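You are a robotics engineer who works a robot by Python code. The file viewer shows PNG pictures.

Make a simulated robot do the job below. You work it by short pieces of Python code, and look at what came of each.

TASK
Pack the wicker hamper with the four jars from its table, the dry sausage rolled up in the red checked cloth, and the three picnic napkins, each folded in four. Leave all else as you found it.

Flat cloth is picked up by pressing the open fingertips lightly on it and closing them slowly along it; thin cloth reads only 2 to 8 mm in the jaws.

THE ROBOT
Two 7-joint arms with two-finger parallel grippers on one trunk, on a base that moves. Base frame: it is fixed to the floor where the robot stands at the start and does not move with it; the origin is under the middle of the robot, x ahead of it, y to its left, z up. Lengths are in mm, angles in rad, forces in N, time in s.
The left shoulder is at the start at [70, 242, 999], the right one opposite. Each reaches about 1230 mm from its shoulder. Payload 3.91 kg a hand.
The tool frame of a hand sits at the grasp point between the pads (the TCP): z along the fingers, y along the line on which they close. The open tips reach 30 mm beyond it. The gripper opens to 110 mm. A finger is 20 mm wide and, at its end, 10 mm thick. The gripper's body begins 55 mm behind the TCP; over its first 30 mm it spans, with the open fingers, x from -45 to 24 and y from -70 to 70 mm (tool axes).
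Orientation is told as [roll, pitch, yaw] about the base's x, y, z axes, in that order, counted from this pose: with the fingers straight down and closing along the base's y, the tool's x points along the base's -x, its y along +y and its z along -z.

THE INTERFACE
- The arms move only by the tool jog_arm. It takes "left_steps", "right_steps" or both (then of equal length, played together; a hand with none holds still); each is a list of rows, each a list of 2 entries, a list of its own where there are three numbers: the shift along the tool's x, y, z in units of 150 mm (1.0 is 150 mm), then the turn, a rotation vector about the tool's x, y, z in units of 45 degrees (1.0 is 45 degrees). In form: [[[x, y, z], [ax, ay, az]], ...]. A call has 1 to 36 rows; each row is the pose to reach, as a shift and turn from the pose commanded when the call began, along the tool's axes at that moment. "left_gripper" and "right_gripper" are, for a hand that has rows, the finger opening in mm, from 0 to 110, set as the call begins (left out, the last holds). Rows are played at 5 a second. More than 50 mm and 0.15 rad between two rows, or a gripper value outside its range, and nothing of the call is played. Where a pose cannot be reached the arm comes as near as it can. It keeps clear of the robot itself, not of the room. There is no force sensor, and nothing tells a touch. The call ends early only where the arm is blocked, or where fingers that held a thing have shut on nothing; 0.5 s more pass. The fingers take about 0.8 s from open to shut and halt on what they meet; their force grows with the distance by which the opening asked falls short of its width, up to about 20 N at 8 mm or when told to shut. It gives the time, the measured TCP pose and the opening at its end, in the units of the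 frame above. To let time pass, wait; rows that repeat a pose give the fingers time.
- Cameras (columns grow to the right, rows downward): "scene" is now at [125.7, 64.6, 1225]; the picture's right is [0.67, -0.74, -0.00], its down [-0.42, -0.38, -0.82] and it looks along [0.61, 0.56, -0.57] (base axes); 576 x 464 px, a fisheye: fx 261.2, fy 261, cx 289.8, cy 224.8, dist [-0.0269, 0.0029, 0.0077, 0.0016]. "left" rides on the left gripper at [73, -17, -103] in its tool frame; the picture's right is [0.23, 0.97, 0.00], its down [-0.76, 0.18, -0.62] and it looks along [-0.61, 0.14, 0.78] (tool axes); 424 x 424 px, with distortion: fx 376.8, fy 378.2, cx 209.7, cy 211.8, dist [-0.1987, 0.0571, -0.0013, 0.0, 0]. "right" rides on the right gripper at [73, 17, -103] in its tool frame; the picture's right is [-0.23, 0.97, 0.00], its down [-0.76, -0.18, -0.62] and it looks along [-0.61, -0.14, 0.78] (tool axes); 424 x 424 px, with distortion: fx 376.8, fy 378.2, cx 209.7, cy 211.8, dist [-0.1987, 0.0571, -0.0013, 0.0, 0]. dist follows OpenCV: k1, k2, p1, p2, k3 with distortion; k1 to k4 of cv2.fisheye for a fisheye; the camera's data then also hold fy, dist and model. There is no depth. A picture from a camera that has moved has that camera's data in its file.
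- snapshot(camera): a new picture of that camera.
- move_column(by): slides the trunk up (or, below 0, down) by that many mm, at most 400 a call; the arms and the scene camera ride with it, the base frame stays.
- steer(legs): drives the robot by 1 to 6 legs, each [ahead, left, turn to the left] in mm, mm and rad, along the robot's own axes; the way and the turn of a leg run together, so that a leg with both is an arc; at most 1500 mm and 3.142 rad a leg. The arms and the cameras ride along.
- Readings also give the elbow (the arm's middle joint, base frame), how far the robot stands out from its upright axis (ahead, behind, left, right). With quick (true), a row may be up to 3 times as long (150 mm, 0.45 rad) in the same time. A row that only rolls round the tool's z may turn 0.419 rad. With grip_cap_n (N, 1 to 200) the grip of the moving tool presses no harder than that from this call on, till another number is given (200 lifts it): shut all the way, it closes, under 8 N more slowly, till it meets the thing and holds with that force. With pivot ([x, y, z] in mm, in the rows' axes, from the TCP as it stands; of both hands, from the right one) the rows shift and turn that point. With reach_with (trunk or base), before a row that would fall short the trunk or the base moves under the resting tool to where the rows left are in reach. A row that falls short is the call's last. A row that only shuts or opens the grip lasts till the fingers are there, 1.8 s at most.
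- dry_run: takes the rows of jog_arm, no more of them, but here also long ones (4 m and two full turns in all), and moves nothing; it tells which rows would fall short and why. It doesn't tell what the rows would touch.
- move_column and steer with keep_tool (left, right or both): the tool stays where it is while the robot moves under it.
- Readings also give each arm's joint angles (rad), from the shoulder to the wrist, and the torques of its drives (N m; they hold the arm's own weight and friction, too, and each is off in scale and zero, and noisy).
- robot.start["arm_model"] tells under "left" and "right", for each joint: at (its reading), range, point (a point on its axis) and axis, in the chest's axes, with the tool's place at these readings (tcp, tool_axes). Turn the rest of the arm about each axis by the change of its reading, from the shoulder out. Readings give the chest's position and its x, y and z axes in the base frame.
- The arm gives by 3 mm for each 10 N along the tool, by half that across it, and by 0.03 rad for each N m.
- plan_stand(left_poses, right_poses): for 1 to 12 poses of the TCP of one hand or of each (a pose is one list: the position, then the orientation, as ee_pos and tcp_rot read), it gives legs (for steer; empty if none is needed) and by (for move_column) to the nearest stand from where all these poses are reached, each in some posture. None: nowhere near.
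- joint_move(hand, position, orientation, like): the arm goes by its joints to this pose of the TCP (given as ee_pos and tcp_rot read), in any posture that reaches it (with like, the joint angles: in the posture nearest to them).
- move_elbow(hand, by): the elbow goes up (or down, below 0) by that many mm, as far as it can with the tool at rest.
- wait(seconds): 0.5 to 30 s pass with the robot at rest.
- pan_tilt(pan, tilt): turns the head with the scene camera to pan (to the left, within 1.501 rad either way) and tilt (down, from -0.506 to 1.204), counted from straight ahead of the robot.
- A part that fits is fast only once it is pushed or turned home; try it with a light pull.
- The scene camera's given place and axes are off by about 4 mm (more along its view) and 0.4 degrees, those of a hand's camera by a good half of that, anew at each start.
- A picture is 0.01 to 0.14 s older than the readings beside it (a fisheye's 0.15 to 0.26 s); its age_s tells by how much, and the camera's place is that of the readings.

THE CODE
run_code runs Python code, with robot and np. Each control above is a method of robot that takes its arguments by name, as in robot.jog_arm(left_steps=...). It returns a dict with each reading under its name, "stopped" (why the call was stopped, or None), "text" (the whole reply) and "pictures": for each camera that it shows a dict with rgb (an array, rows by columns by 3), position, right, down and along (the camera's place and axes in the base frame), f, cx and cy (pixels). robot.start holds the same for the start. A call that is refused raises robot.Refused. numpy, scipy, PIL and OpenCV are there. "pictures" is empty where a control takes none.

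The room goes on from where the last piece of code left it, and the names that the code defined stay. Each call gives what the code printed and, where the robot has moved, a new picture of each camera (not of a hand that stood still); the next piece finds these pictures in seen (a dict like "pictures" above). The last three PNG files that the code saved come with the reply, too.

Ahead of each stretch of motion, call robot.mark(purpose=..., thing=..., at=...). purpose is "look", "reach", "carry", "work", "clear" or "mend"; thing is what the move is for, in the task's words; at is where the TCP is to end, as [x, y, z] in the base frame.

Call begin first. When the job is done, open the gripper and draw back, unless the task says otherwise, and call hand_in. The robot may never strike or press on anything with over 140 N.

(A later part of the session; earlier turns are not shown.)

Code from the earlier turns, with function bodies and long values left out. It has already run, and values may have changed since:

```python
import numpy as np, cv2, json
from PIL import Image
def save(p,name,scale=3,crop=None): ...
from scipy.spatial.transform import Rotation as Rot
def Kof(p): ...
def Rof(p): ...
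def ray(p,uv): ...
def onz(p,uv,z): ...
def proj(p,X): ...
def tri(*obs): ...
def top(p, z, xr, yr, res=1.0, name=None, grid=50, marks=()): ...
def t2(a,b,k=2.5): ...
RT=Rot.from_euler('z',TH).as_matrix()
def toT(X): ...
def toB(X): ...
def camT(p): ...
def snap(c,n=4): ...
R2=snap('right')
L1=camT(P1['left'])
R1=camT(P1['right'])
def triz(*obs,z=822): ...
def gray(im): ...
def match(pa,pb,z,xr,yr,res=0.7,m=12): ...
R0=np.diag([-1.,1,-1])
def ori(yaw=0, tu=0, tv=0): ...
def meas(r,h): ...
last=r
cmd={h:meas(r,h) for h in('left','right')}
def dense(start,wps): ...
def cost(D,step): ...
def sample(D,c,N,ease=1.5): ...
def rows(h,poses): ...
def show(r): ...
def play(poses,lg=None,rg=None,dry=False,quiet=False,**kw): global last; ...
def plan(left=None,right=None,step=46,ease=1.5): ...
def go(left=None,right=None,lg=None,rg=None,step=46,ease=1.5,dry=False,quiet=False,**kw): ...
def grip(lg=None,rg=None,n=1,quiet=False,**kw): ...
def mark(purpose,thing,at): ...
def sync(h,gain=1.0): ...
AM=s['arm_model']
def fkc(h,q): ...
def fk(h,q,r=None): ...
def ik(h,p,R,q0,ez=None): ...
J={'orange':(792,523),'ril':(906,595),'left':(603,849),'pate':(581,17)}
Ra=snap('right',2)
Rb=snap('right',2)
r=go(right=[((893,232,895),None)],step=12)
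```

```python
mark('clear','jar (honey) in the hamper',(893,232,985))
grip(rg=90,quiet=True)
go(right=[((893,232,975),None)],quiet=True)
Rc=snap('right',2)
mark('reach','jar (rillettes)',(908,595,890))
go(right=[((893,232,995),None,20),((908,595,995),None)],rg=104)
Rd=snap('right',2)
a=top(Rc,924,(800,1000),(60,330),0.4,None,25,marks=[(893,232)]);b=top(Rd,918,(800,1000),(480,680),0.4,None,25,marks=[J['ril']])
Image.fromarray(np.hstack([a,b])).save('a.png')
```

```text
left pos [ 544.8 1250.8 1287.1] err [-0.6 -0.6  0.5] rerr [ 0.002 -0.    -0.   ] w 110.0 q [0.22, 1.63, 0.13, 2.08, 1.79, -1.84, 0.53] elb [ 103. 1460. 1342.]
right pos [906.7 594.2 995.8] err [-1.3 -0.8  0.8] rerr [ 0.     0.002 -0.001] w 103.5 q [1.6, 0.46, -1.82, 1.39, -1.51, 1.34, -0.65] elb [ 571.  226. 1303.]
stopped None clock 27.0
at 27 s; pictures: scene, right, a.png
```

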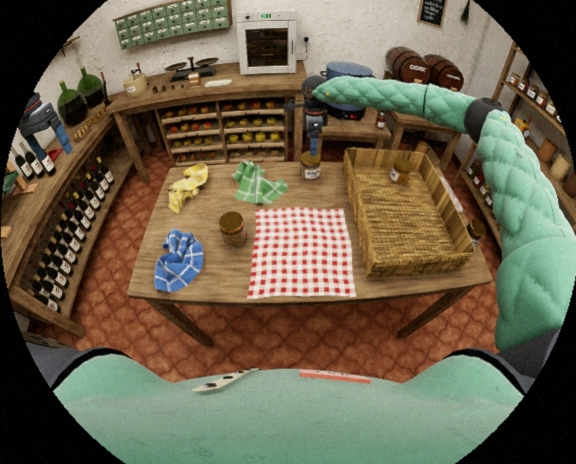

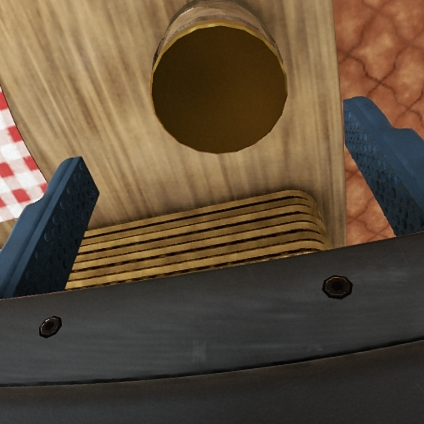

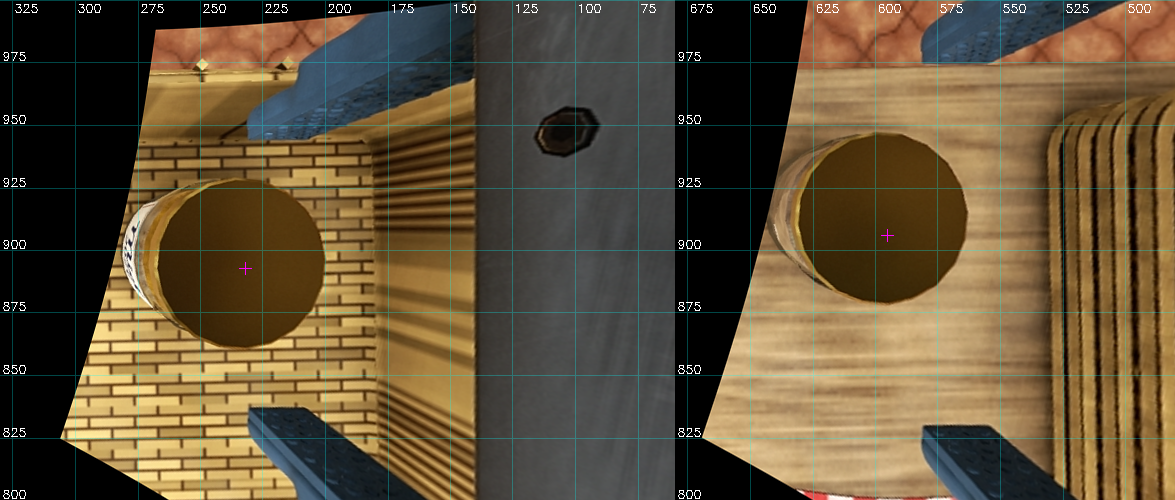

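```python
go(right=[((911,596,965),None,15),((911,596,890),None)],quiet=True)
r=grip(rg=0)
assert 70<r['right_gripper_width']<80
mark('carry','jar (rillettes) into the hamper',(893,316,895))
r=go(right=[((911,596,1040),None,15),((893,316,1040),None,40),((893,316,925),None,0),((893,316,895),None,0,0.35)])
print(r['right_joint torques'])
```

```text
left pos [ 545.2 1251.5 1286.5] err [-0.2  0.  -0.1] rerr [ 0.002 -0.    -0.   ] w 110.0 q [0.22, 1.63, 0.13, 2.08, 1.78, -1.84, 0.53] elb [ 103. 1461. 1342.]
right pos [909.9 595.7 890.8] err [-1.1 -0.3  0.8] rerr [-0.002  0.003  0.001] w 75.6 q [1.49, 0.42, -1.86, 1.31, -1.56, 1.24, -0.68] elb [ 576.  247. 1248.]
stopped None clock 29.3
left pos [ 545.6 1251.2 1286.5] err [ 0.2 -0.2 -0.1] rerr [ 0.002 -0.    -0.   ] w 110.0 q [0.22, 1.63, 0.13, 2.07, 1.79, -1.84, 0.52] elb [ 103. 1460. 1339.]
right pos [891.9 315.4 896.8] err [-1.1 -0.6  1.8] rerr [-0.004 -0.002  0.001] w 75.6 q [1.51, 0.79, -1.87, 1.4, -1.56, 1.22, -0.96] elb [ 475.   75. 1261.]
stopped None clock 32.8
[57.06, -0.43, 6.33, -2.4, 0.24, -0.32, 0.93]
at 33 s; pictures: scene, right
```

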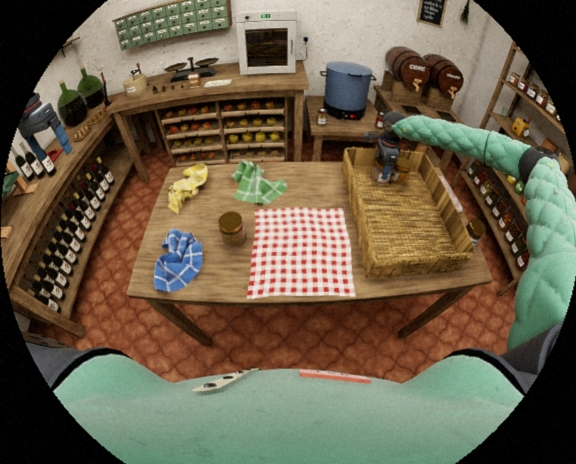

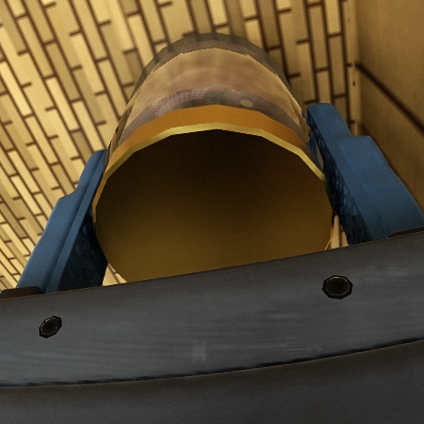

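```python
mark('clear','jar (rillettes) in the hamper',(893,316,985))
grip(rg=90,quiet=True)
go(right=[((893,316,975),None)],quiet=True)
Re=snap('right',2)
mark('reach','jar (pâté)',(584,17,890))
go(right=[((893,316,995),None,20),((584,17,995),None)],rg=104)
Rf=snap('right',2)
def jm(h,p,R,like):
    global last
    e=Rot.from_matrix(RT@R@R0.T).as_euler('xyz')
    r=robot.joint_move(hand=h,position=toB(p).tolist(),orientation=e.tolist(),like=[float(x) for x in like]); last=r
    cmd[h]=(np.array(p,float),R); show(r); return r
mark('reach','jar (left of the cloth)',(605,849,890))
jm('left',(605,849,1000),ori(0),[1.5,0.85,-1.7,2.19,1.41,-1.45,1.31])
Lf=snap('left',2)
a=top(Re,924,(800,1000),(150,400),0.4,None,25,marks=[(893,316)]);b=top(Rf,918,(490,690),(-80,120),0.4,None,25,marks=[J['pate']]);c=top(Lf,918,(500,700),(750,950),0.4,None,25,marks=[J['left']])
Image.fromarray(np.hstack([a,b,c])).save('a.png')
```

```text
left pos [ 544.5 1250.  1287.1] err [-0.9 -1.5  0.5] rerr [ 0.002 -0.    -0.   ] w 110.0 q [0.2, 1.64, 0.13, 2.06, 1.79, -1.82, 0.52] elb [ 103. 1460. 1348.]
right pos [582.3  17.1 995.6] err [-1.7  0.1  0.6] rerr [0.002 0.002 0.001] w 103.5 q [1.66, 1.58, -1.87, 1.9, -1.64, 1.37, -1.24] elb [ 102. -106. 1291.]
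stopped None clock 37.8
left pos [605.2 848.8 999.6] err [ 0.2 -0.2 -0.4] rerr [-0.002 -0.     0.004] w 110.0 q [1.45, 0.91, -1.66, 2.2, 1.4, -1.46, 1.32] elb [ 434. 1322. 1251.]
right pos [582.5  16.3 994.8] err [-1.5 -0.7 -0.2] rerr [0.002 0.004 0.001] w 103.5 q [1.65, 1.58, -1.86, 1.91, -1.64, 1.37, -1.24] elb [ 100. -106. 1290.]
stopped None clock 43.8
at 44 s; pictures: scene, right, left, a.png
```

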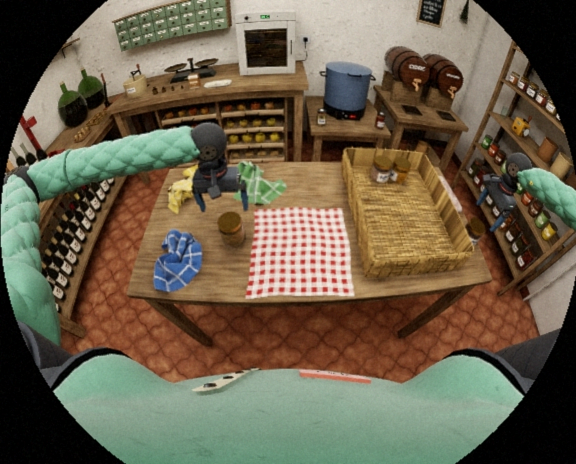

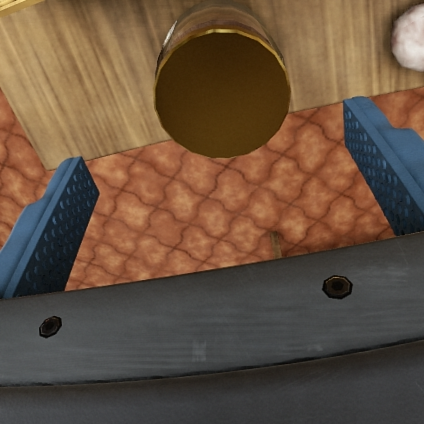

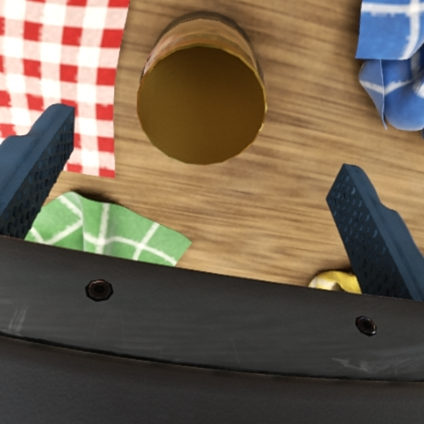

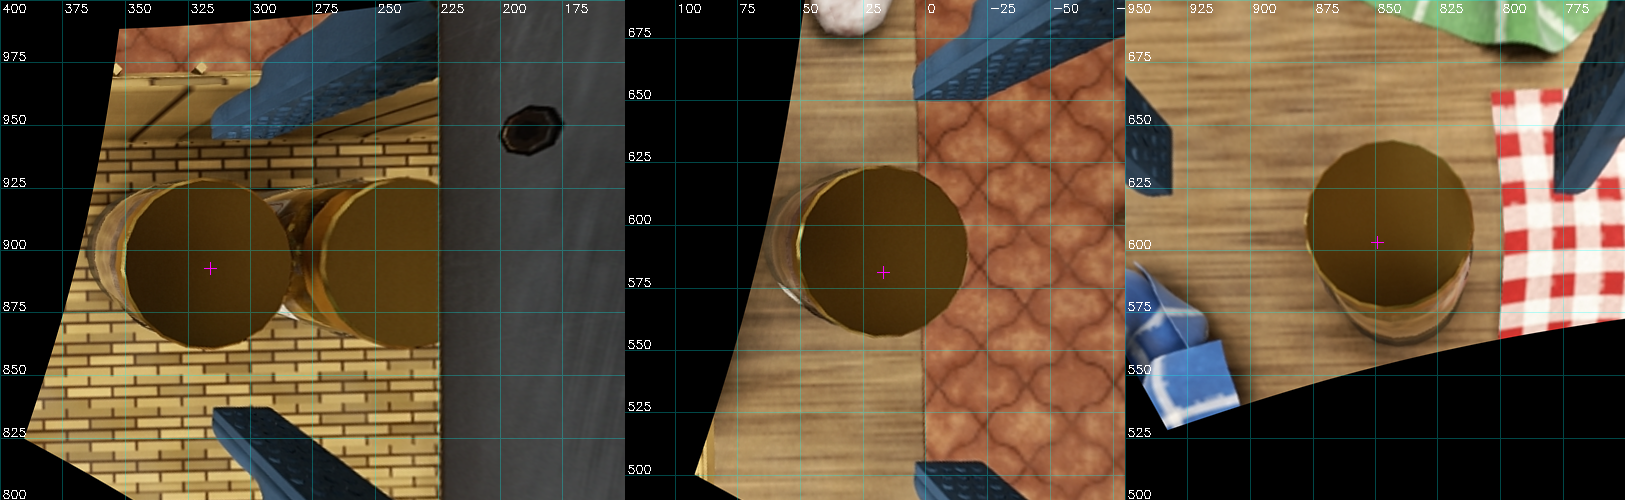

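```python
mark('reach','jars (pâté and the one left of the cloth)',(610,844,890))
go(left=[((610,844,965),None,15),((610,844,890),None)],right=[((589,16,965),None,15),((589,16,890),None)],lg=100,quiet=True)
r=grip(lg=0,rg=0)
assert 70<r['right_gripper_width']<80 and 70<r['left_gripper_width']<80
mark('carry','jar (from left of the cloth) into the hamper',(893,400,895))
go(left=[((610,844,1040),None,60),((893,400,1040),ori(-90),10),((893,400,1015),None)],right=[((589,16,1040),None)])
Lg=snap('left',2)
top(Lg,924,(800,1000),(250,500),0.4,'a.png',25,marks=[(893,400),(893,316)])
```

```text
left pos [609.7 844.4 889.9] err [-0.3  0.4 -0.1] rerr [ 0.     0.002 -0.001] w 75.6 q [1.32, 0.86, -1.73, 2.12, 1.24, -1.36, 1.3] elb [ 440. 1307. 1199.]
right pos [587.9  16.1 890.3] err [-1.1  0.1  0.3] rerr [0.003 0.002 0.001] w 75.4 q [1.51, 1.51, -1.92, 1.83, -1.69, 1.17, -1.23] elb [ 135. -102. 1282.]
stopped None clock 46.7
left pos [ 893.6  400.  1014. ] err [ 0.6  0.  -1. ] rerr [0.005 0.    0.002] w 75.6 q [1.5, -0.11, -1.62, 0.94, 1.53, -1.48, -0.51] elb [ 604.  822. 1256.]
right pos [ 587.5   14.8 1040. ] err [-1.5 -1.2  0. ] rerr [0.003 0.002 0.001] w 75.4 q [1.66, 1.59, -1.76, 1.93, -1.61, 1.46, -1.24] elb [  95. -107. 1292.]
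stopped None clock 51.1
at 51 s; pictures: scene, right, left, a.png
```

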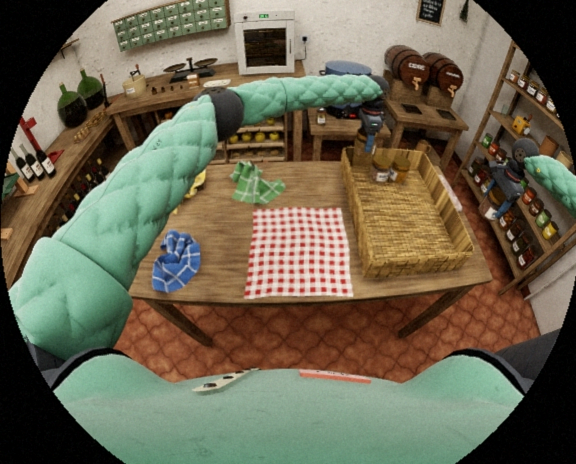

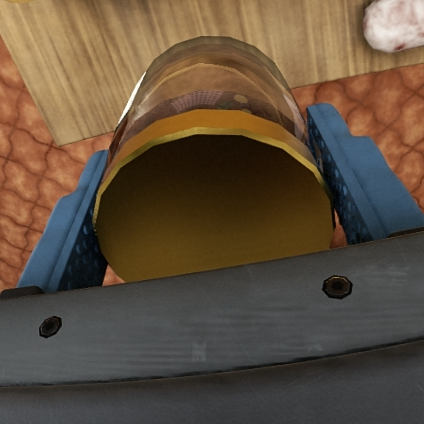

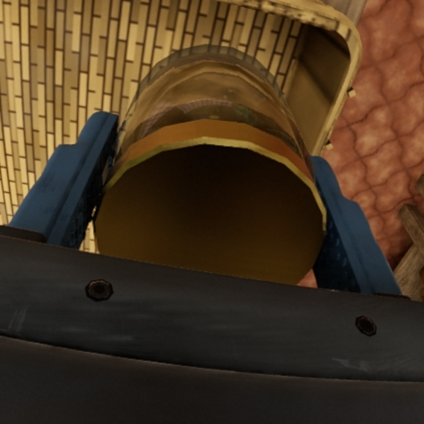

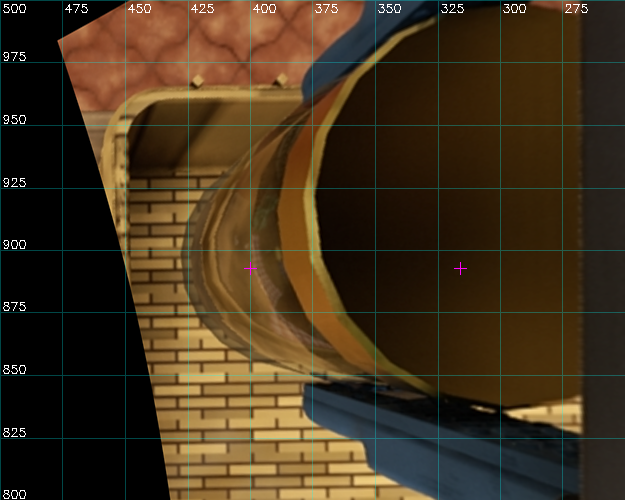

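```python
Rg=snap('right',2)
a=top(Lg,1042,(840,950),(345,455),0.25,None,10,marks=[(893.6,400)]);b=top(Rg,1068,(533,643),(-40,70),0.25,None,10,marks=[(587.5,14.8)]);c=top(Rb,943.5,(838,948),(178,288),0.25,None,10,marks=[(892.8,232.7)])
Image.fromarray(np.hstack([a,b,c])).save('a.png')
```

```text
at 51 s; pictures: a.png
```

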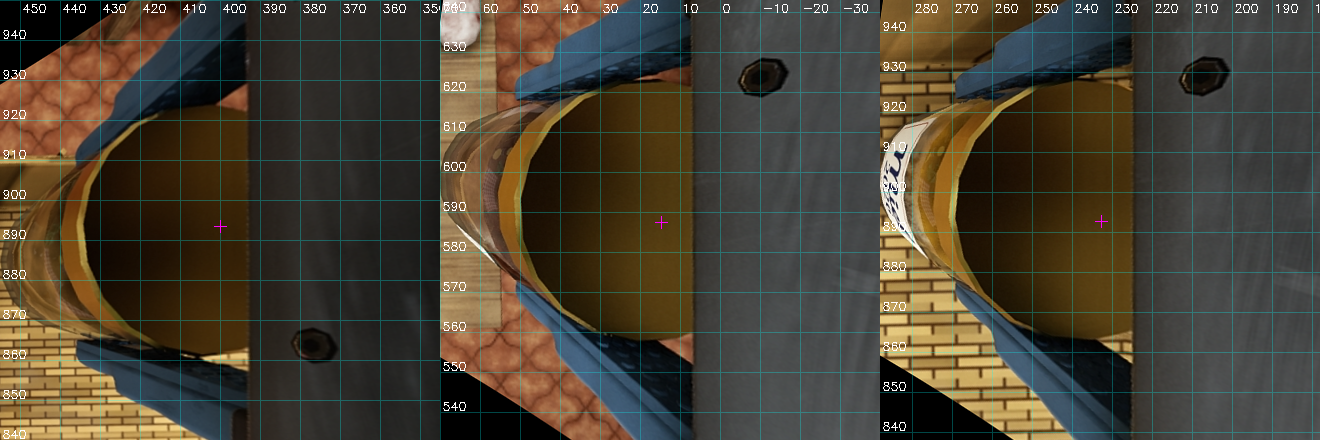

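```python
r=go(left=[((892,402,925),None,0,0.6),((892,402,896.5),None,0,0.3)])
print(r['left_joint torques'])
```

```text
left pos [892.4 401.6 895.8] err [ 0.4 -0.4 -0.7] rerr [0.005 0.    0.004] w 75.6 q [1.38, -0.14, -1.68, 0.85, 1.47, -1.38, -0.55] elb [ 592.  805. 1192.]
right pos [ 587.3   15.2 1039.5] err [-1.7 -0.8 -0.5] rerr [0.005 0.002 0.001] w 75.4 q [1.66, 1.59, -1.76, 1.93, -1.62, 1.46, -1.24] elb [  95. -106. 1293.]
stopped None clock 52.9
[54.93, -2.84, 12.88, -2.48, -0.12, 0.09, -0.16]
at 53 s; pictures: scene, left
```

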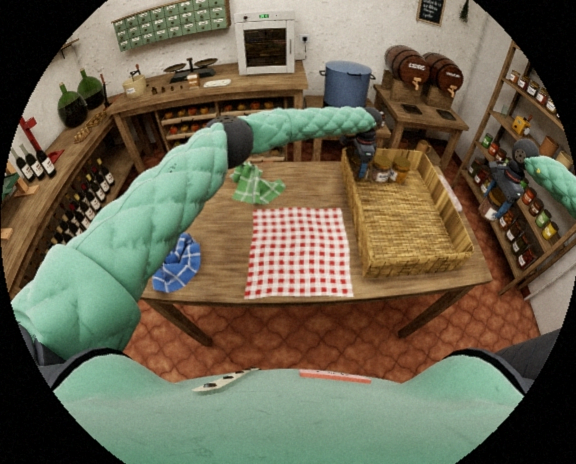

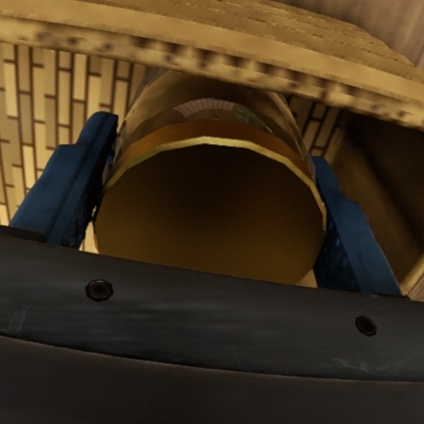

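```python
mark('clear','jar (third) in the hamper',(892,402,985))
grip(lg=90,quiet=True)
go(left=[((892,402,980),None)],quiet=True)
Lh=snap('left',2)
mark('carry','jar (pâté) into the hamper',(893,148,895))
go(left=[((892,402,1060),None,50),((700,900,1060),None)],right=[((893,148,1040),None,10),((893,148,1015),None)],lg=40)
Rh=snap('right',2)
a=top(Lh,922,(800,1000),(230,480),0.4,None,25,marks=[(893,402)]);b=top(Rh,924,(800,1000),(50,300),0.4,None,25,marks=[(893,148)])
Image.fromarray(np.hstack([a,b])).save('a.png')
```

```text
left pos [ 699.8  900.1 1059.7] err [-0.2  0.1 -0.3] rerr [-0.     0.003  0.002] w 39.7 q [1.55, 0.92, -1.63, 2.02, 1.52, -1.51, -0.47] elb [ 429. 1329. 1288.]
right pos [ 891.2  147.4 1016.2] err [-1.8 -0.6  1.2] rerr [0.005 0.002 0.001] w 75.4 q [1.64, 0.96, -1.84, 1.34, -1.48, 1.37, -1.21] elb [ 407.   10. 1311.]
stopped None clock 58.9
at 59 s; pictures: scene, right, left, a.png
```

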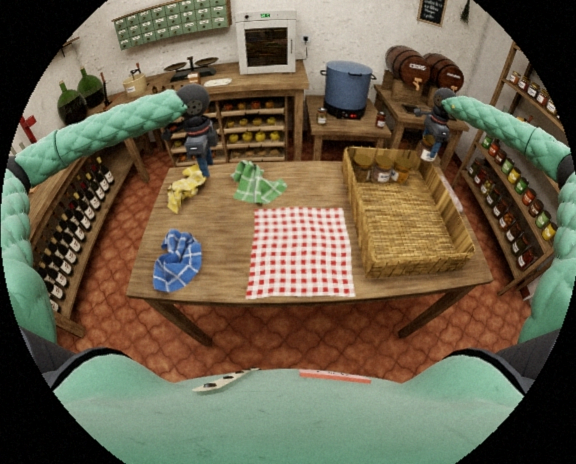

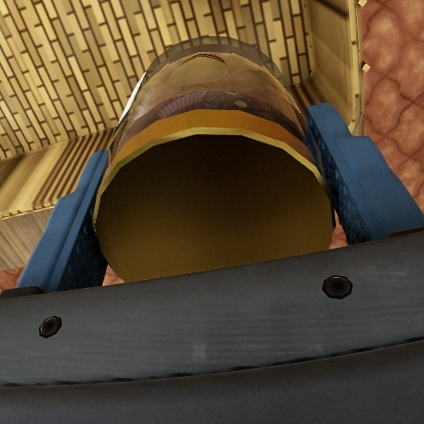

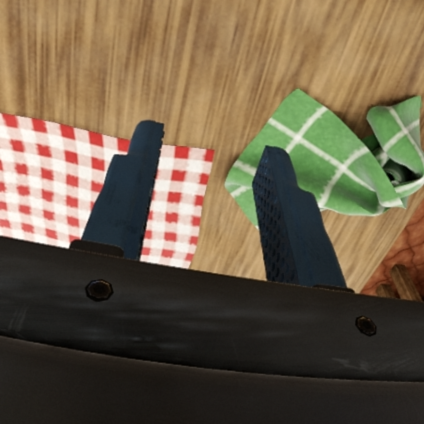

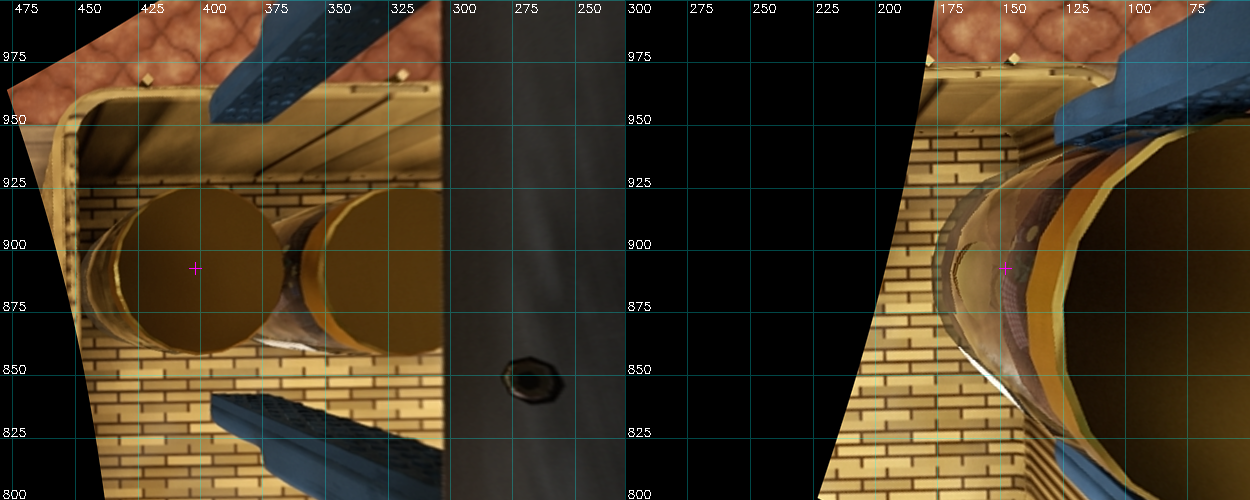

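```python
r=go(right=[((894,149,925),None,0,0.6),((894,149,895.5),None,0,0.3)])
mark('clear','jar (pâté) in the hamper',(894,149,985))
grip(rg=90,quiet=True)
go(right=[((894,149,975),None)],quiet=True)
Ri=snap('right',2)
mark('reach','dry sausage',(810,9,861))
go(right=[((894,149,1000),None,15),((808,-6,1000),ori(4,0,8),20),((808,-6,960),ori(4,0,10))],rg=70)
Rj=snap('right',2)
a=top(Ri,924,(800,1000),(50,300),0.4,None,25,marks=[(893,148)]);b=top(Rj,842,(750,950),(-80,130),0.4,None,25)
Image.fromarray(np.hstack([a,b])).save('a.png')
a=top(Rf,842,(650,950),(-80,130),0.4,None,25);b=top(Rg,842,(650,950),(-80,130),0.4,None,25);c=top(R1,842,(650,950),(-80,130),0.4,None,25)
Image.fromarray(np.hstack([a,b,c])).save('b.png')
```

```text
left pos [ 700.3  899.7 1059.5] err [ 0.3 -0.3 -0.5] rerr [-0.     0.003  0.002] w 39.7 q [1.55, 0.92, -1.63, 2.02, 1.52, -1.51, -0.47] elb [ 429. 1329. 1288.]
right pos [892.8 148.7 896.9] err [-1.2 -0.3  1.4] rerr [0.005 0.002 0.001] w 75.4 q [1.5, 0.92, -1.86, 1.27, -1.5, 1.22, -1.23] elb [ 425.   26. 1262.]
stopped None clock 60.7
left pos [ 700.   899.7 1059.2] err [-0.  -0.3 -0.8] rerr [-0.     0.003  0.002] w 39.7 q [1.55, 0.92, -1.63, 2.02, 1.52, -1.5, -0.47] elb [ 429. 1329. 1290.]
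right pos [811.2   3.2 995.5] err [ 3.2  9.2 35.5] rerr [-0.034  0.013 -0.098] w 70.3 q [1.44, 1.18, -1.58, 1.32, -1.45, 1.4, -3.0] elb [ 306.  -52. 1267.]
stopped None clock 66.1
at 66 s; pictures: scene, right, a.png, b.png
```

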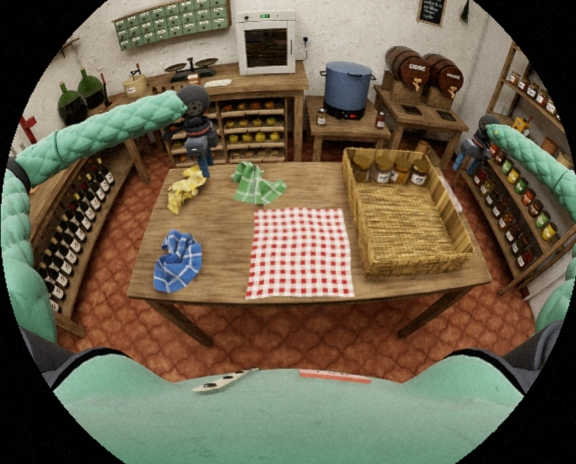

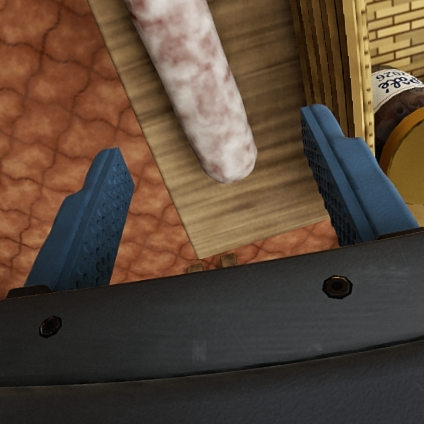

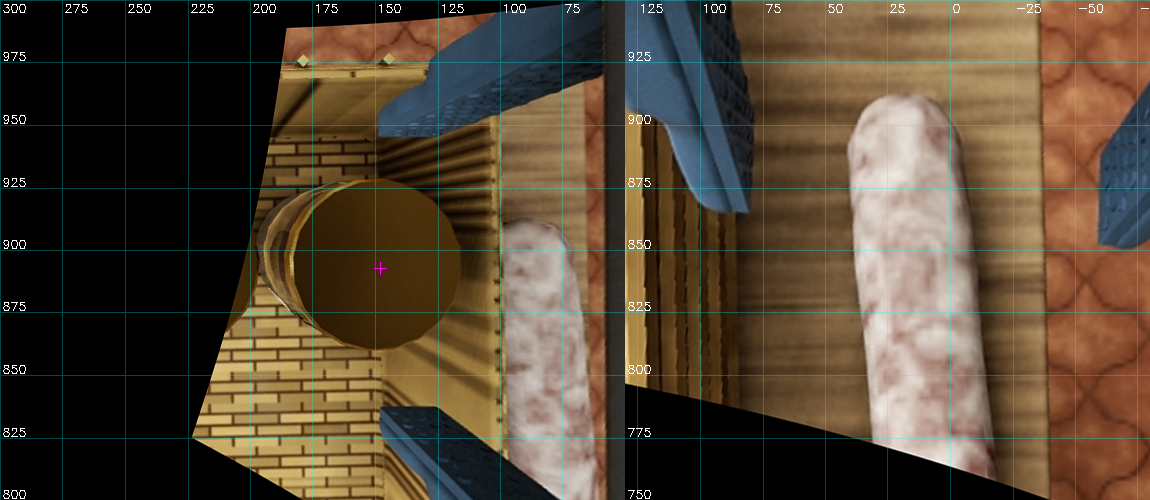

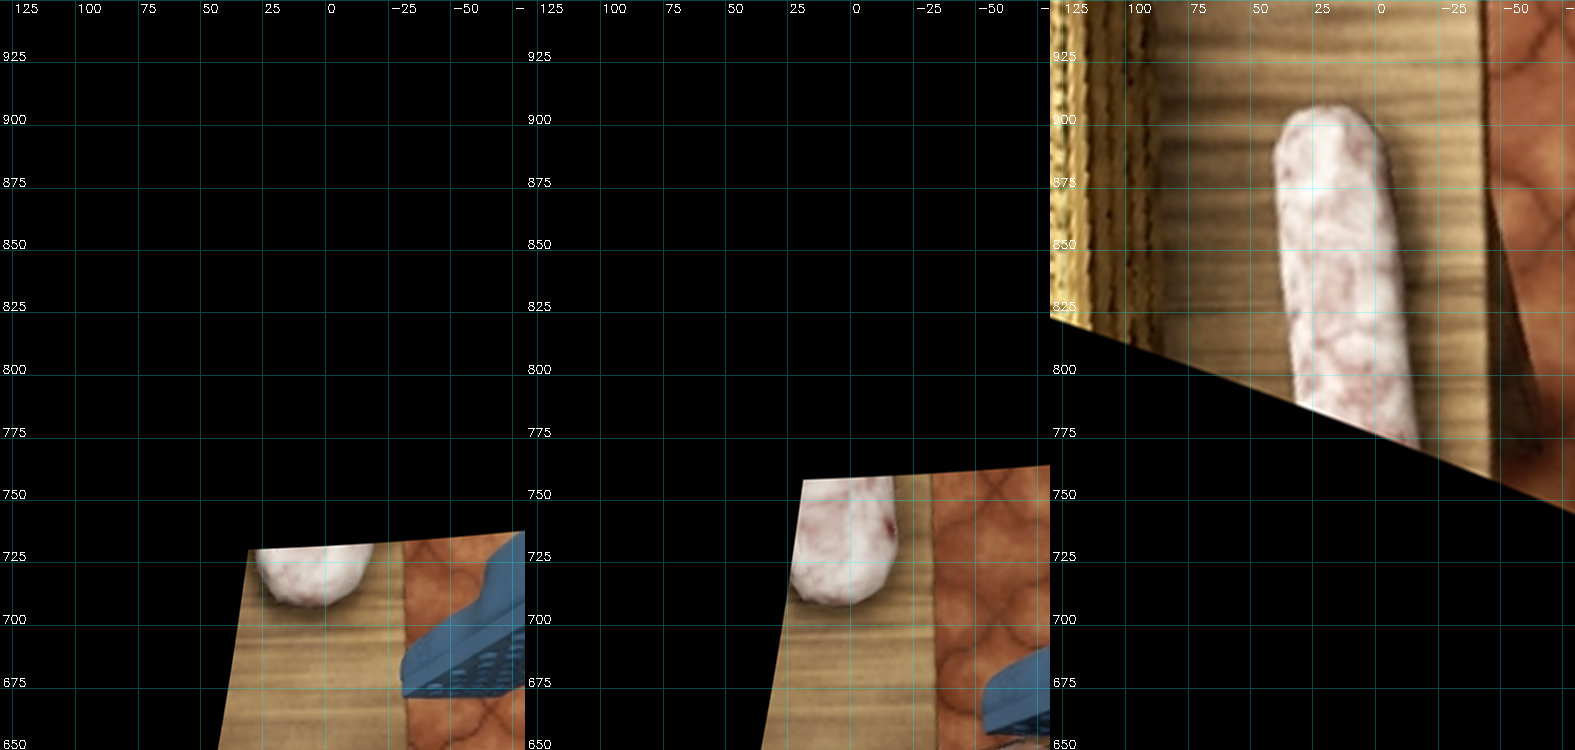

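```python
print(last['text'][:600])
sync('right')
print(Rot.from_matrix(cmd['right'][1]@R0.T).as_euler('xyz',degrees=True))
for yw in (2,0,-2,-4):
    go(right=[((810,0,920),ori(yw,0,10),20),((810,7.5,861),None)],dry=True)
print(tri((Rj,proj(Rj,(911,19,842))),(R1,proj(R1,(908,18,842)))))
```

```text
clock: 66.1
left_ee_pos: [519.5, 1014.7, 1059.2]
left_tcp_rot: [-0.003, 0.0, -1.381]
left_gripper_width: 39.7
left_joint angles: [1.546, 0.925, -1.63, 2.018, 1.52, -1.503, -0.471]
left_joint torques: [37.92, 1.26, 16.03, -2.71, -0.15, -0.1, -0.15]
left_elbow: [173.1, 1386.0, 1290.0]
right_ee_pos: [796.3, 154.7, 995.5]
right_tcp_rot: [0.14, 0.002, 0.159]
right_gripper_width: 70.3
right_joint angles: [1.435, 1.183, -1.585, 1.323, -1.449, 1.395, -2.998]
right_joint torques: [42.36, 4.91, 5.62, -1.75, 0.23, -0.13, 0.92]
right_elbow: [310.0, 6.0, 1267.0]
right hand out of reach, approached as far a
[ 8.02140913  0.11459156 -1.66157761]
5 right hand would fall short: row 1, 2, 3, 4, 5 (row 1: joint 7 at its end (1 is at the shoulder); short by 8.0 mm and 0.017 rad; another posture of the arm reaches the last pose; with reach_with the robot looks for a place from which the rows are in reach)
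5 right hand would fall short: row 1, 2, 3, 4, 5 (row 1: joint 7 at its end (1 is at the shoulder); short by 4.0 mm and 0.0 rad; another posture of the arm reaches the last pose; with reach_with the robot looks for a place from which the rows are in reach)
5 right hand would fall short: row 2, 3, 4, 5 (row 2: joint 7 at its end (1 is at the shoulder); short by 28.0 mm and 0.017 rad; another posture of the arm reaches the last pose; with reach_with the robot looks for a place from which the rows are in reach)
5 right hand would fall short: row 3, 4, 5 (row 3: joint 7 at its end (1 is at the shoulder); short by 10.0 mm and 0.0 rad; another posture of the arm reaches the last pose; with reach_with the robot looks for a place from which the rows are in reach)
(array([906. ,  17.8, 848.3]), [1.1, 1.1])
at 66 s; pictures: scene
```

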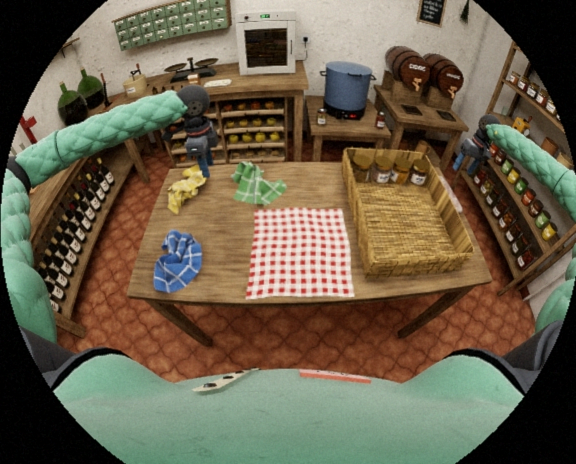

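```python
print(last['text'][560:])
q0=np.array(last['right_joint angles']); off=meas(last,'right')[0]-fk('right',q0)[0]
print(fk('right',q0)[1].round(3),meas(last,'right')[1].round(3))
AM['right']['range'][6]=[-4,4]
for lean in (5,10,15):
  for ez in (1150,1220,1280,1340,1400):
    q,e,el=ik('right',np.array((810,7.5,861))-off,ori(4,0,lean),q0,ez); print(lean,ez,q.round(2),el.round())
AM['right']['range'][6]=[-3.00197,3.00197]
for yw in (-5,-6,-7):
    go(right=[((810,0,920),ori(yw,0,10),20),((810,7.5,861),None)],dry=True)
```

```text
t hand out of reach, approached as far as the arm can: row 13 (row 13: joint 7 at its end (1 is at the shoulder); short by 18.0 mm and 0.105 rad)
right joints allow a turn about the tool's z of: [5.934, 0.0]
trunk travel left (down, up): [-743.0, 197.0]
robot x, y, heading: [-123.6, 666.2, 0.182]
stands out: [860.0, 270.0, 730.0, 810.0]
chest position: [-112.7, 666.2, 1299.4]
chest axes: [[0.983, 0.1833, -0.0091], [-0.1833, 0.983, 0.002], [0.0093, -0.0003, 1.0]]
head pan, tilt: [-0.002, 0.901]
[[-1.     0.027  0.009]
 [ 0.029  0.989  0.143]
 [-0.005  0.143 -0.99 ]] [[-1.     0.029  0.002]
 [ 0.029  0.99   0.14 ]
 [ 0.002  0.14  -0.99 ]]
5 1150 [ 0.98  1.09 -1.14  1.25 -1.71  1.38 -3.11] [ 314.  -35. 1152.]
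5 1220 [ 1.3   1.12 -1.64  1.25 -1.5   1.22 -3.1 ] [ 333.  -41. 1220.]
5 1280 [ 1.57  1.08 -2.07  1.25 -1.31  1.09 -3.13] [ 357.  -33. 1278.]
5 1340 [ 1.79  0.99 -2.47  1.25 -1.07  0.94 -3.19] [ 390.  -10. 1336.]
5 1400 [ 1.83  0.95 -2.57  1.25 -0.99  0.9  -3.22] [ 400.   -2. 1350.]
10 1150 [ 0.98  1.09 -1.14  1.22 -1.61  1.37 -3.16] [ 314.  -35. 1152.]
10 1220 [ 1.3   1.12 -1.64  1.22 -1.4   1.22 -3.17] [ 333.  -41. 1220.]
10 1280 [ 1.57  1.08 -2.08  1.22 -1.19  1.08 -3.21] [ 357.  -33. 1277.]
10 1340 [ 1.79  0.98 -2.49  1.22 -0.92  0.94 -3.3 ] [ 391.   -9. 1335.]
10 1400 [ 1.82  0.96 -2.57  1.22 -0.86  0.92 -3.33] [ 399.   -3. 1346.]
15 1150 [ 0.98  1.09 -1.14  1.18 -1.52  1.37 -3.21] [ 315.  -34. 1152.]
15 1220 [ 1.3   1.11 -1.65  1.18 -1.29  1.22 -3.24] [ 334.  -40. 1220.]
15 1280 [ 1.57  1.07 -2.1   1.18 -1.06  1.08 -3.3 ] [ 359.  -32. 1277.]
15 1340 [ 1.78  0.97 -2.52  1.18 -0.77  0.96 -3.41] [ 395.   -7. 1334.]
15 1400 [ 1.8   0.96 -2.57  1.18 -0.74  0.94 -3.43] [ 400.   -3. 1341.]
5 every row is in reach
5 every row is in reach
5 every row is in reach
at 66 s; pictures: scene
```

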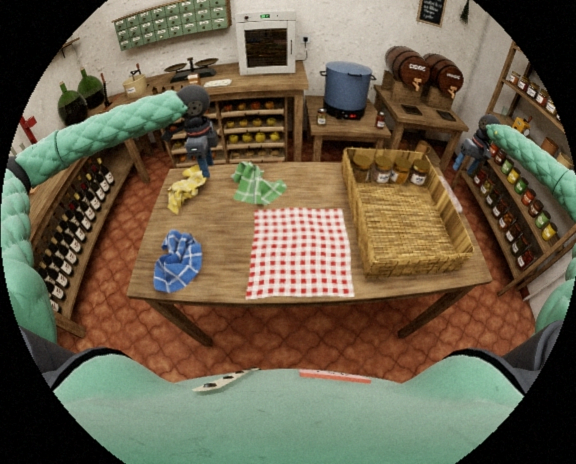

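```python
def play(poses,lg=None,rg=None,dry=False,quiet=False,check=True,**kw):
    global last
    N=len(next(iter(poses.values())))
    if dry or (check and N>2):
        idx=np.unique(np.linspace(0,N-1,min(N,36)).round().astype(int))
        r=robot.dry_run(**{h+'_steps':rows(h,[ps[i] for i in idx]) for h,ps in poses.items()})
        if dry: print(N,r['text']); return r
        if 'short' in r['text']: raise RuntimeError('dry: '+r['text'])
    nch=int(np.ceil(N/36)); cuts=np.linspace(0,N,nch+1).round().astype(int)
    for a,b in zip(cuts[:-1],cuts[1:]):
        args={h+'_steps':rows(h,ps[a:b]) for h,ps in poses.items()}
        if lg is not None and a==0: args['left_gripper']=lg
        if rg is not None and a==0: args['right_gripper']=rg
        r=robot.jog_arm(**args,**kw); last=r
        if r['stopped'] or 'out of reach' in r['text']:
            print(r['text'])
            for h in poses: cmd[h]=meas(r,h)
            raise RuntimeError('stopped: '+str(r['stopped']))
        for h,ps in poses.items(): cmd[h]=ps[b-1]
    if not quiet: show(r)
    return r
r=go(right=[((809,-4,930),ori(-5.5,0,10))])
```

```text
left pos [ 700.2  899.8 1059.5] err [ 0.2 -0.2 -0.5] rerr [-0.     0.003  0.002] w 39.7 q [1.55, 0.92, -1.63, 2.02, 1.52, -1.5, -0.47] elb [ 429. 1329. 1290.]
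right pos [809.8  -4.4 930.3] err [ 0.8 -0.4  0.3] rerr [-0.003 -0.004  0.001] w 70.3 q [1.35, 1.16, -1.58, 1.26, -1.42, 1.31, -2.99] elb [ 312.  -47. 1244.]
stopped None clock 67.2
at 67 s; pictures: scene, right
```

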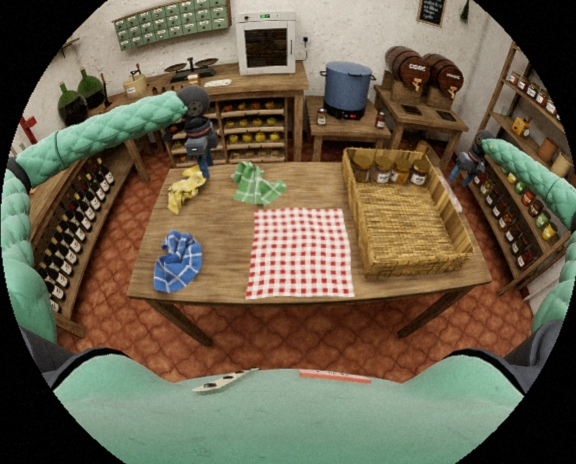

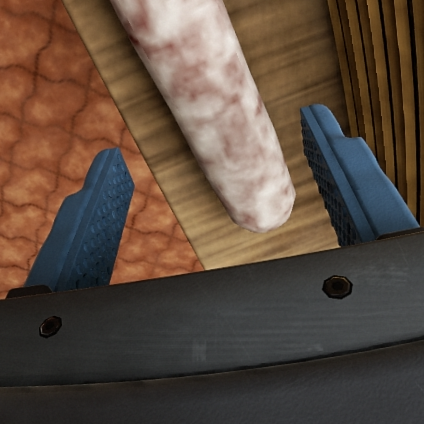

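```python
go(right=[((808.5,8.3,861.5),None)],step=35,quiet=True)
r=grip(rg=0)
assert 38<r['right_gripper_width']<54
mark('carry','dry sausage onto the red checked cloth',(608,638,865))
r=go(right=[((808.5,0,1010),ori(-8,0,8),30),((700,300,1010),ori(-55,0,3),60),((608,600,1010),ori(-90),70),((608,638,900),None)])
Rk=snap('right',2); S3=snap('scene',3)
a=top(Rk,881,(500,720),(480,800),0.5,None,25,marks=[(608,638)]); b=top(S3,823,(380,780),(450,850),0.7,None,25)
Image.fromarray(a).save('a.png');Image.fromarray(b).save('b.png')
```

```text
left pos [ 700.2  899.7 1059.6] err [ 0.2 -0.3 -0.4] rerr [-0.     0.003  0.002] w 39.7 q [1.55, 0.92, -1.63, 2.02, 1.52, -1.5, -0.47] elb [ 429. 1329. 1289.]
right pos [810.5   8.2 862.3] err [ 2.  -0.1  0.8] rerr [ 0.002 -0.005  0.001] w 51.4 q [1.24, 1.12, -1.55, 1.23, -1.43, 1.24, -3.0] elb [ 324.  -36. 1212.]
stopped None clock 70.2
left pos [ 700.   901.9 1059.2] err [-0.   1.9 -0.8] rerr [-0.002  0.003  0.002] w 39.7 q [1.55, 0.92, -1.63, 2.02, 1.52, -1.51, -0.47] elb [ 430. 1328. 1289.]
right pos [609.1 637.1 898.1] err [ 1.1 -0.9 -1.9] rerr [-0.004 -0.005  0.003] w 50.4 q [1.26, 0.62, -1.64, 2.06, -1.92, 1.47, -0.11] elb [ 509.  148. 1157.]
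stopped None clock 75.6
at 76 s; pictures: scene, right, a.png, b.png
```

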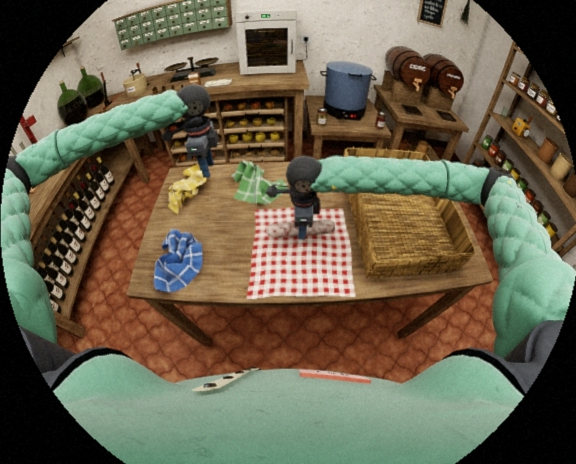

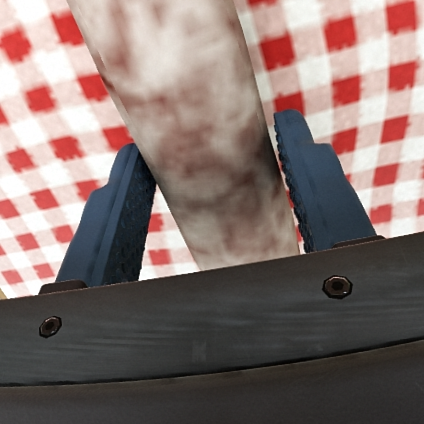

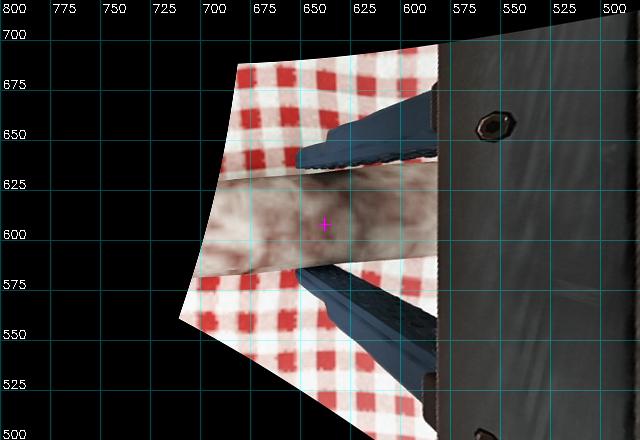

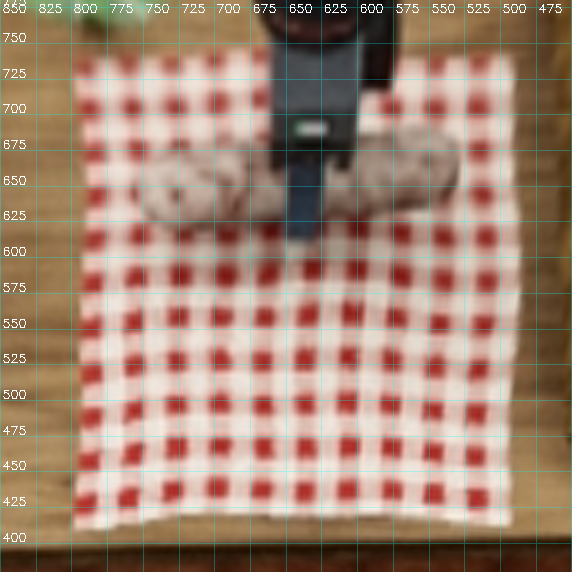

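```python
r=go(right=[((606,638,880),ori(-95),0,0.5),((606,638,866),None,0,0.25)])
print(r['right_joint torques'])
```

```text
left pos [ 700.1  902.  1059.6] err [ 0.1  2.  -0.4] rerr [-0.002  0.003  0.002] w 39.7 q [1.55, 0.92, -1.63, 2.02, 1.52, -1.51, -0.47] elb [ 430. 1328. 1289.]
right pos [607.  636.4 864.7] err [ 1.  -1.6 -1.3] rerr [-0.002 -0.005  0.   ] w 50.2 q [1.22, 0.62, -1.66, 2.04, -1.97, 1.45, -0.03] elb [ 503.  150. 1136.]
stopped None clock 76.9
[48.1, 1.62, 5.27, 7.25, 0.09, -0.17, 0.94]
at 77 s; pictures: scene, right
```

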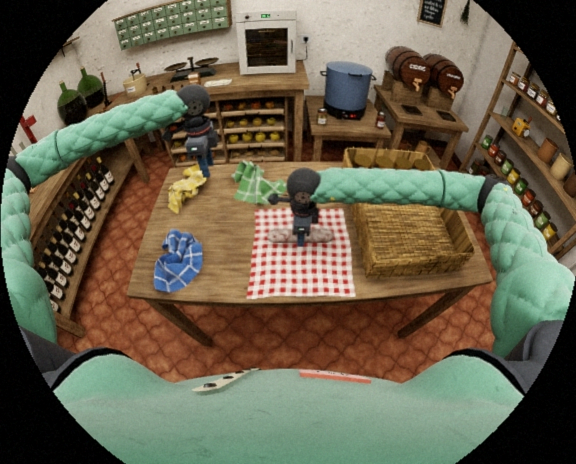

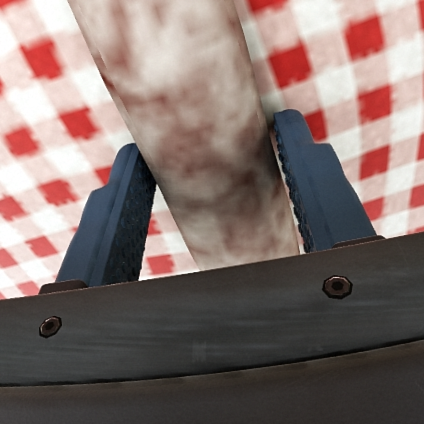

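```python
Rl=snap('right',2)
def zscan(pa,pb,xr,yr,zs,res=0.4):
    out=[]
    for z in zs: out.append((z,)+match(pa,pb,z,xr,yr,res,6))
    return out
for reg in(((655,680),(610,660)),((535,560),(625,680))):
    for o in zscan(Rl,Rk,*reg,(814,818,822,826,830)): print(o)
    print()
Li=snap('left',2)
for o in zscan(Li,L1,(690,735),(740,785),(814,818,822,826,830),0.6): print('LiL1',o)
for o in zscan(Li,Lf,(700,735),(765,790),(814,818,822,826,830),0.6): print('LiLf',o)
a=top(Rl,822,(480,720),(540,740),0.4,None,25);b=top(Rk,822,(480,720),(540,740),0.4,None,25)
Image.fromarray(np.hstack([a,b])).save('a.png')
```

```text
(814, 0.98, (-0.4, 1.2))
(818, 0.98, (-0.4, 0.8))
(822, 0.99, (-0.4, 0.4))
(826, 0.99, (-0.4, 0.0))
(830, 0.99, (-0.4, -0.4))

(814, 0.94, (0.4, 0.8))
(818, 0.99, (0.0, 0.8))
(822, 0.98, (0.0, 0.4))
(826, 0.93, (-0.4, 0.4))
(830, 0.84, (-0.8, 0.4))

LiL1 (814, 0.99, (4.8, 4.8))
LiL1 (818, 0.99, (3.6, 0.6))
LiL1 (822, 0.99, (3.0, -4.2))
LiL1 (826, 0.85, (2.4, -6.0))
LiL1 (830, 0.45, (1.8, -6.0))
LiLf (814, 0.99, (6.0, 4.2))
LiLf (818, 0.99, (3.6, 3.0))
LiLf (822, 0.99, (1.2, 1.2))
LiLf (826, 0.99, (-0.6, 0.0))
LiLf (830, 1.0, (-3.0, -1.8))
at 77 s; pictures: a.png
```

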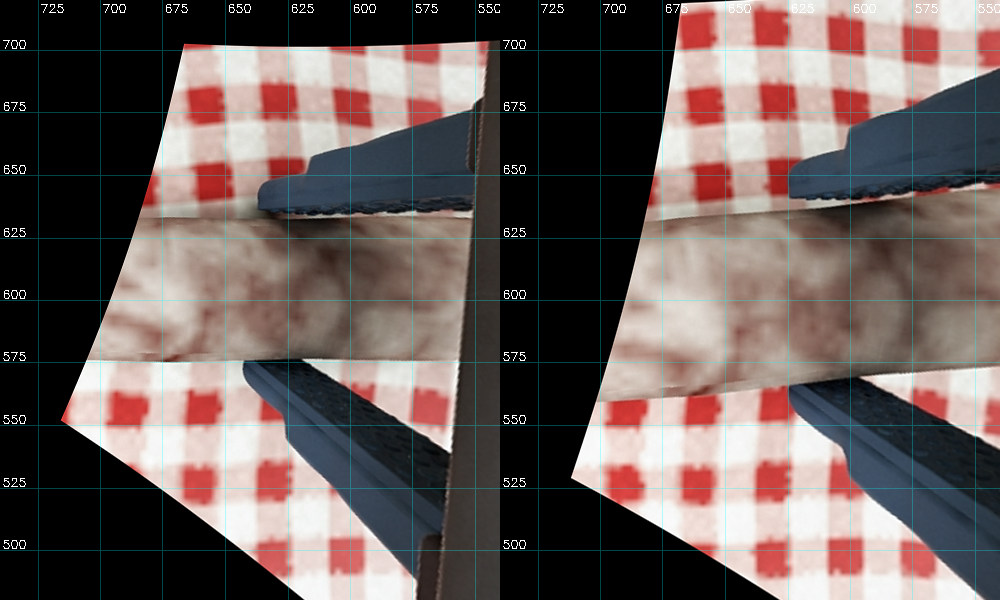

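```python
mark('clear','dry sausage on the cloth',(606,638,915))
grip(rg=64,quiet=True)
go(right=[((606,638,912),None)],quiet=True)
mark('reach','far edge of the red checked cloth',(708,550,852))
go(right=[((620,620,925),None,15),((708,550,915),ori(-90),25),((708,550,872),None)],left=[((700,860,1000),None,40),((710,730,950),ori(-90),40),((710,730,872),None)],rg=34,lg=34)
Rm=snap('right',2);Lm=snap('left',2)
a=top(Rm,823,(620,780),(460,620),0.3,None,10);b=top(Lm,823,(620,780),(640,800),0.3,None,10)
Image.fromarray(np.hstack([b,a])).save('a.png')
print(last['left_joint torques'],last['right_joint torques'])
```

```text
left pos [709.9 730.9 871.8] err [-0.1  0.9 -0.2] rerr [-0.002 -0.     0.002] w 33.6 q [1.35, 0.59, -1.73, 1.83, 1.31, -1.34, -0.27] elb [ 531. 1188. 1189.]
right pos [709.2 549.3 870.7] err [ 1.2 -0.7 -1.3] rerr [ 0.    -0.007  0.001] w 34.2 q [1.26, 0.71, -1.62, 1.87, -1.89, 1.4, -0.38] elb [ 482.  108. 1164.]
stopped None clock 81.1
[42.74, 2.44, 15.95, 0.72, -0.15, -0.07, -0.17] [49.31, 3.83, 5.45, 4.19, 0.08, -0.15, 0.96]
at 81 s; pictures: scene, right, left, a.png
```

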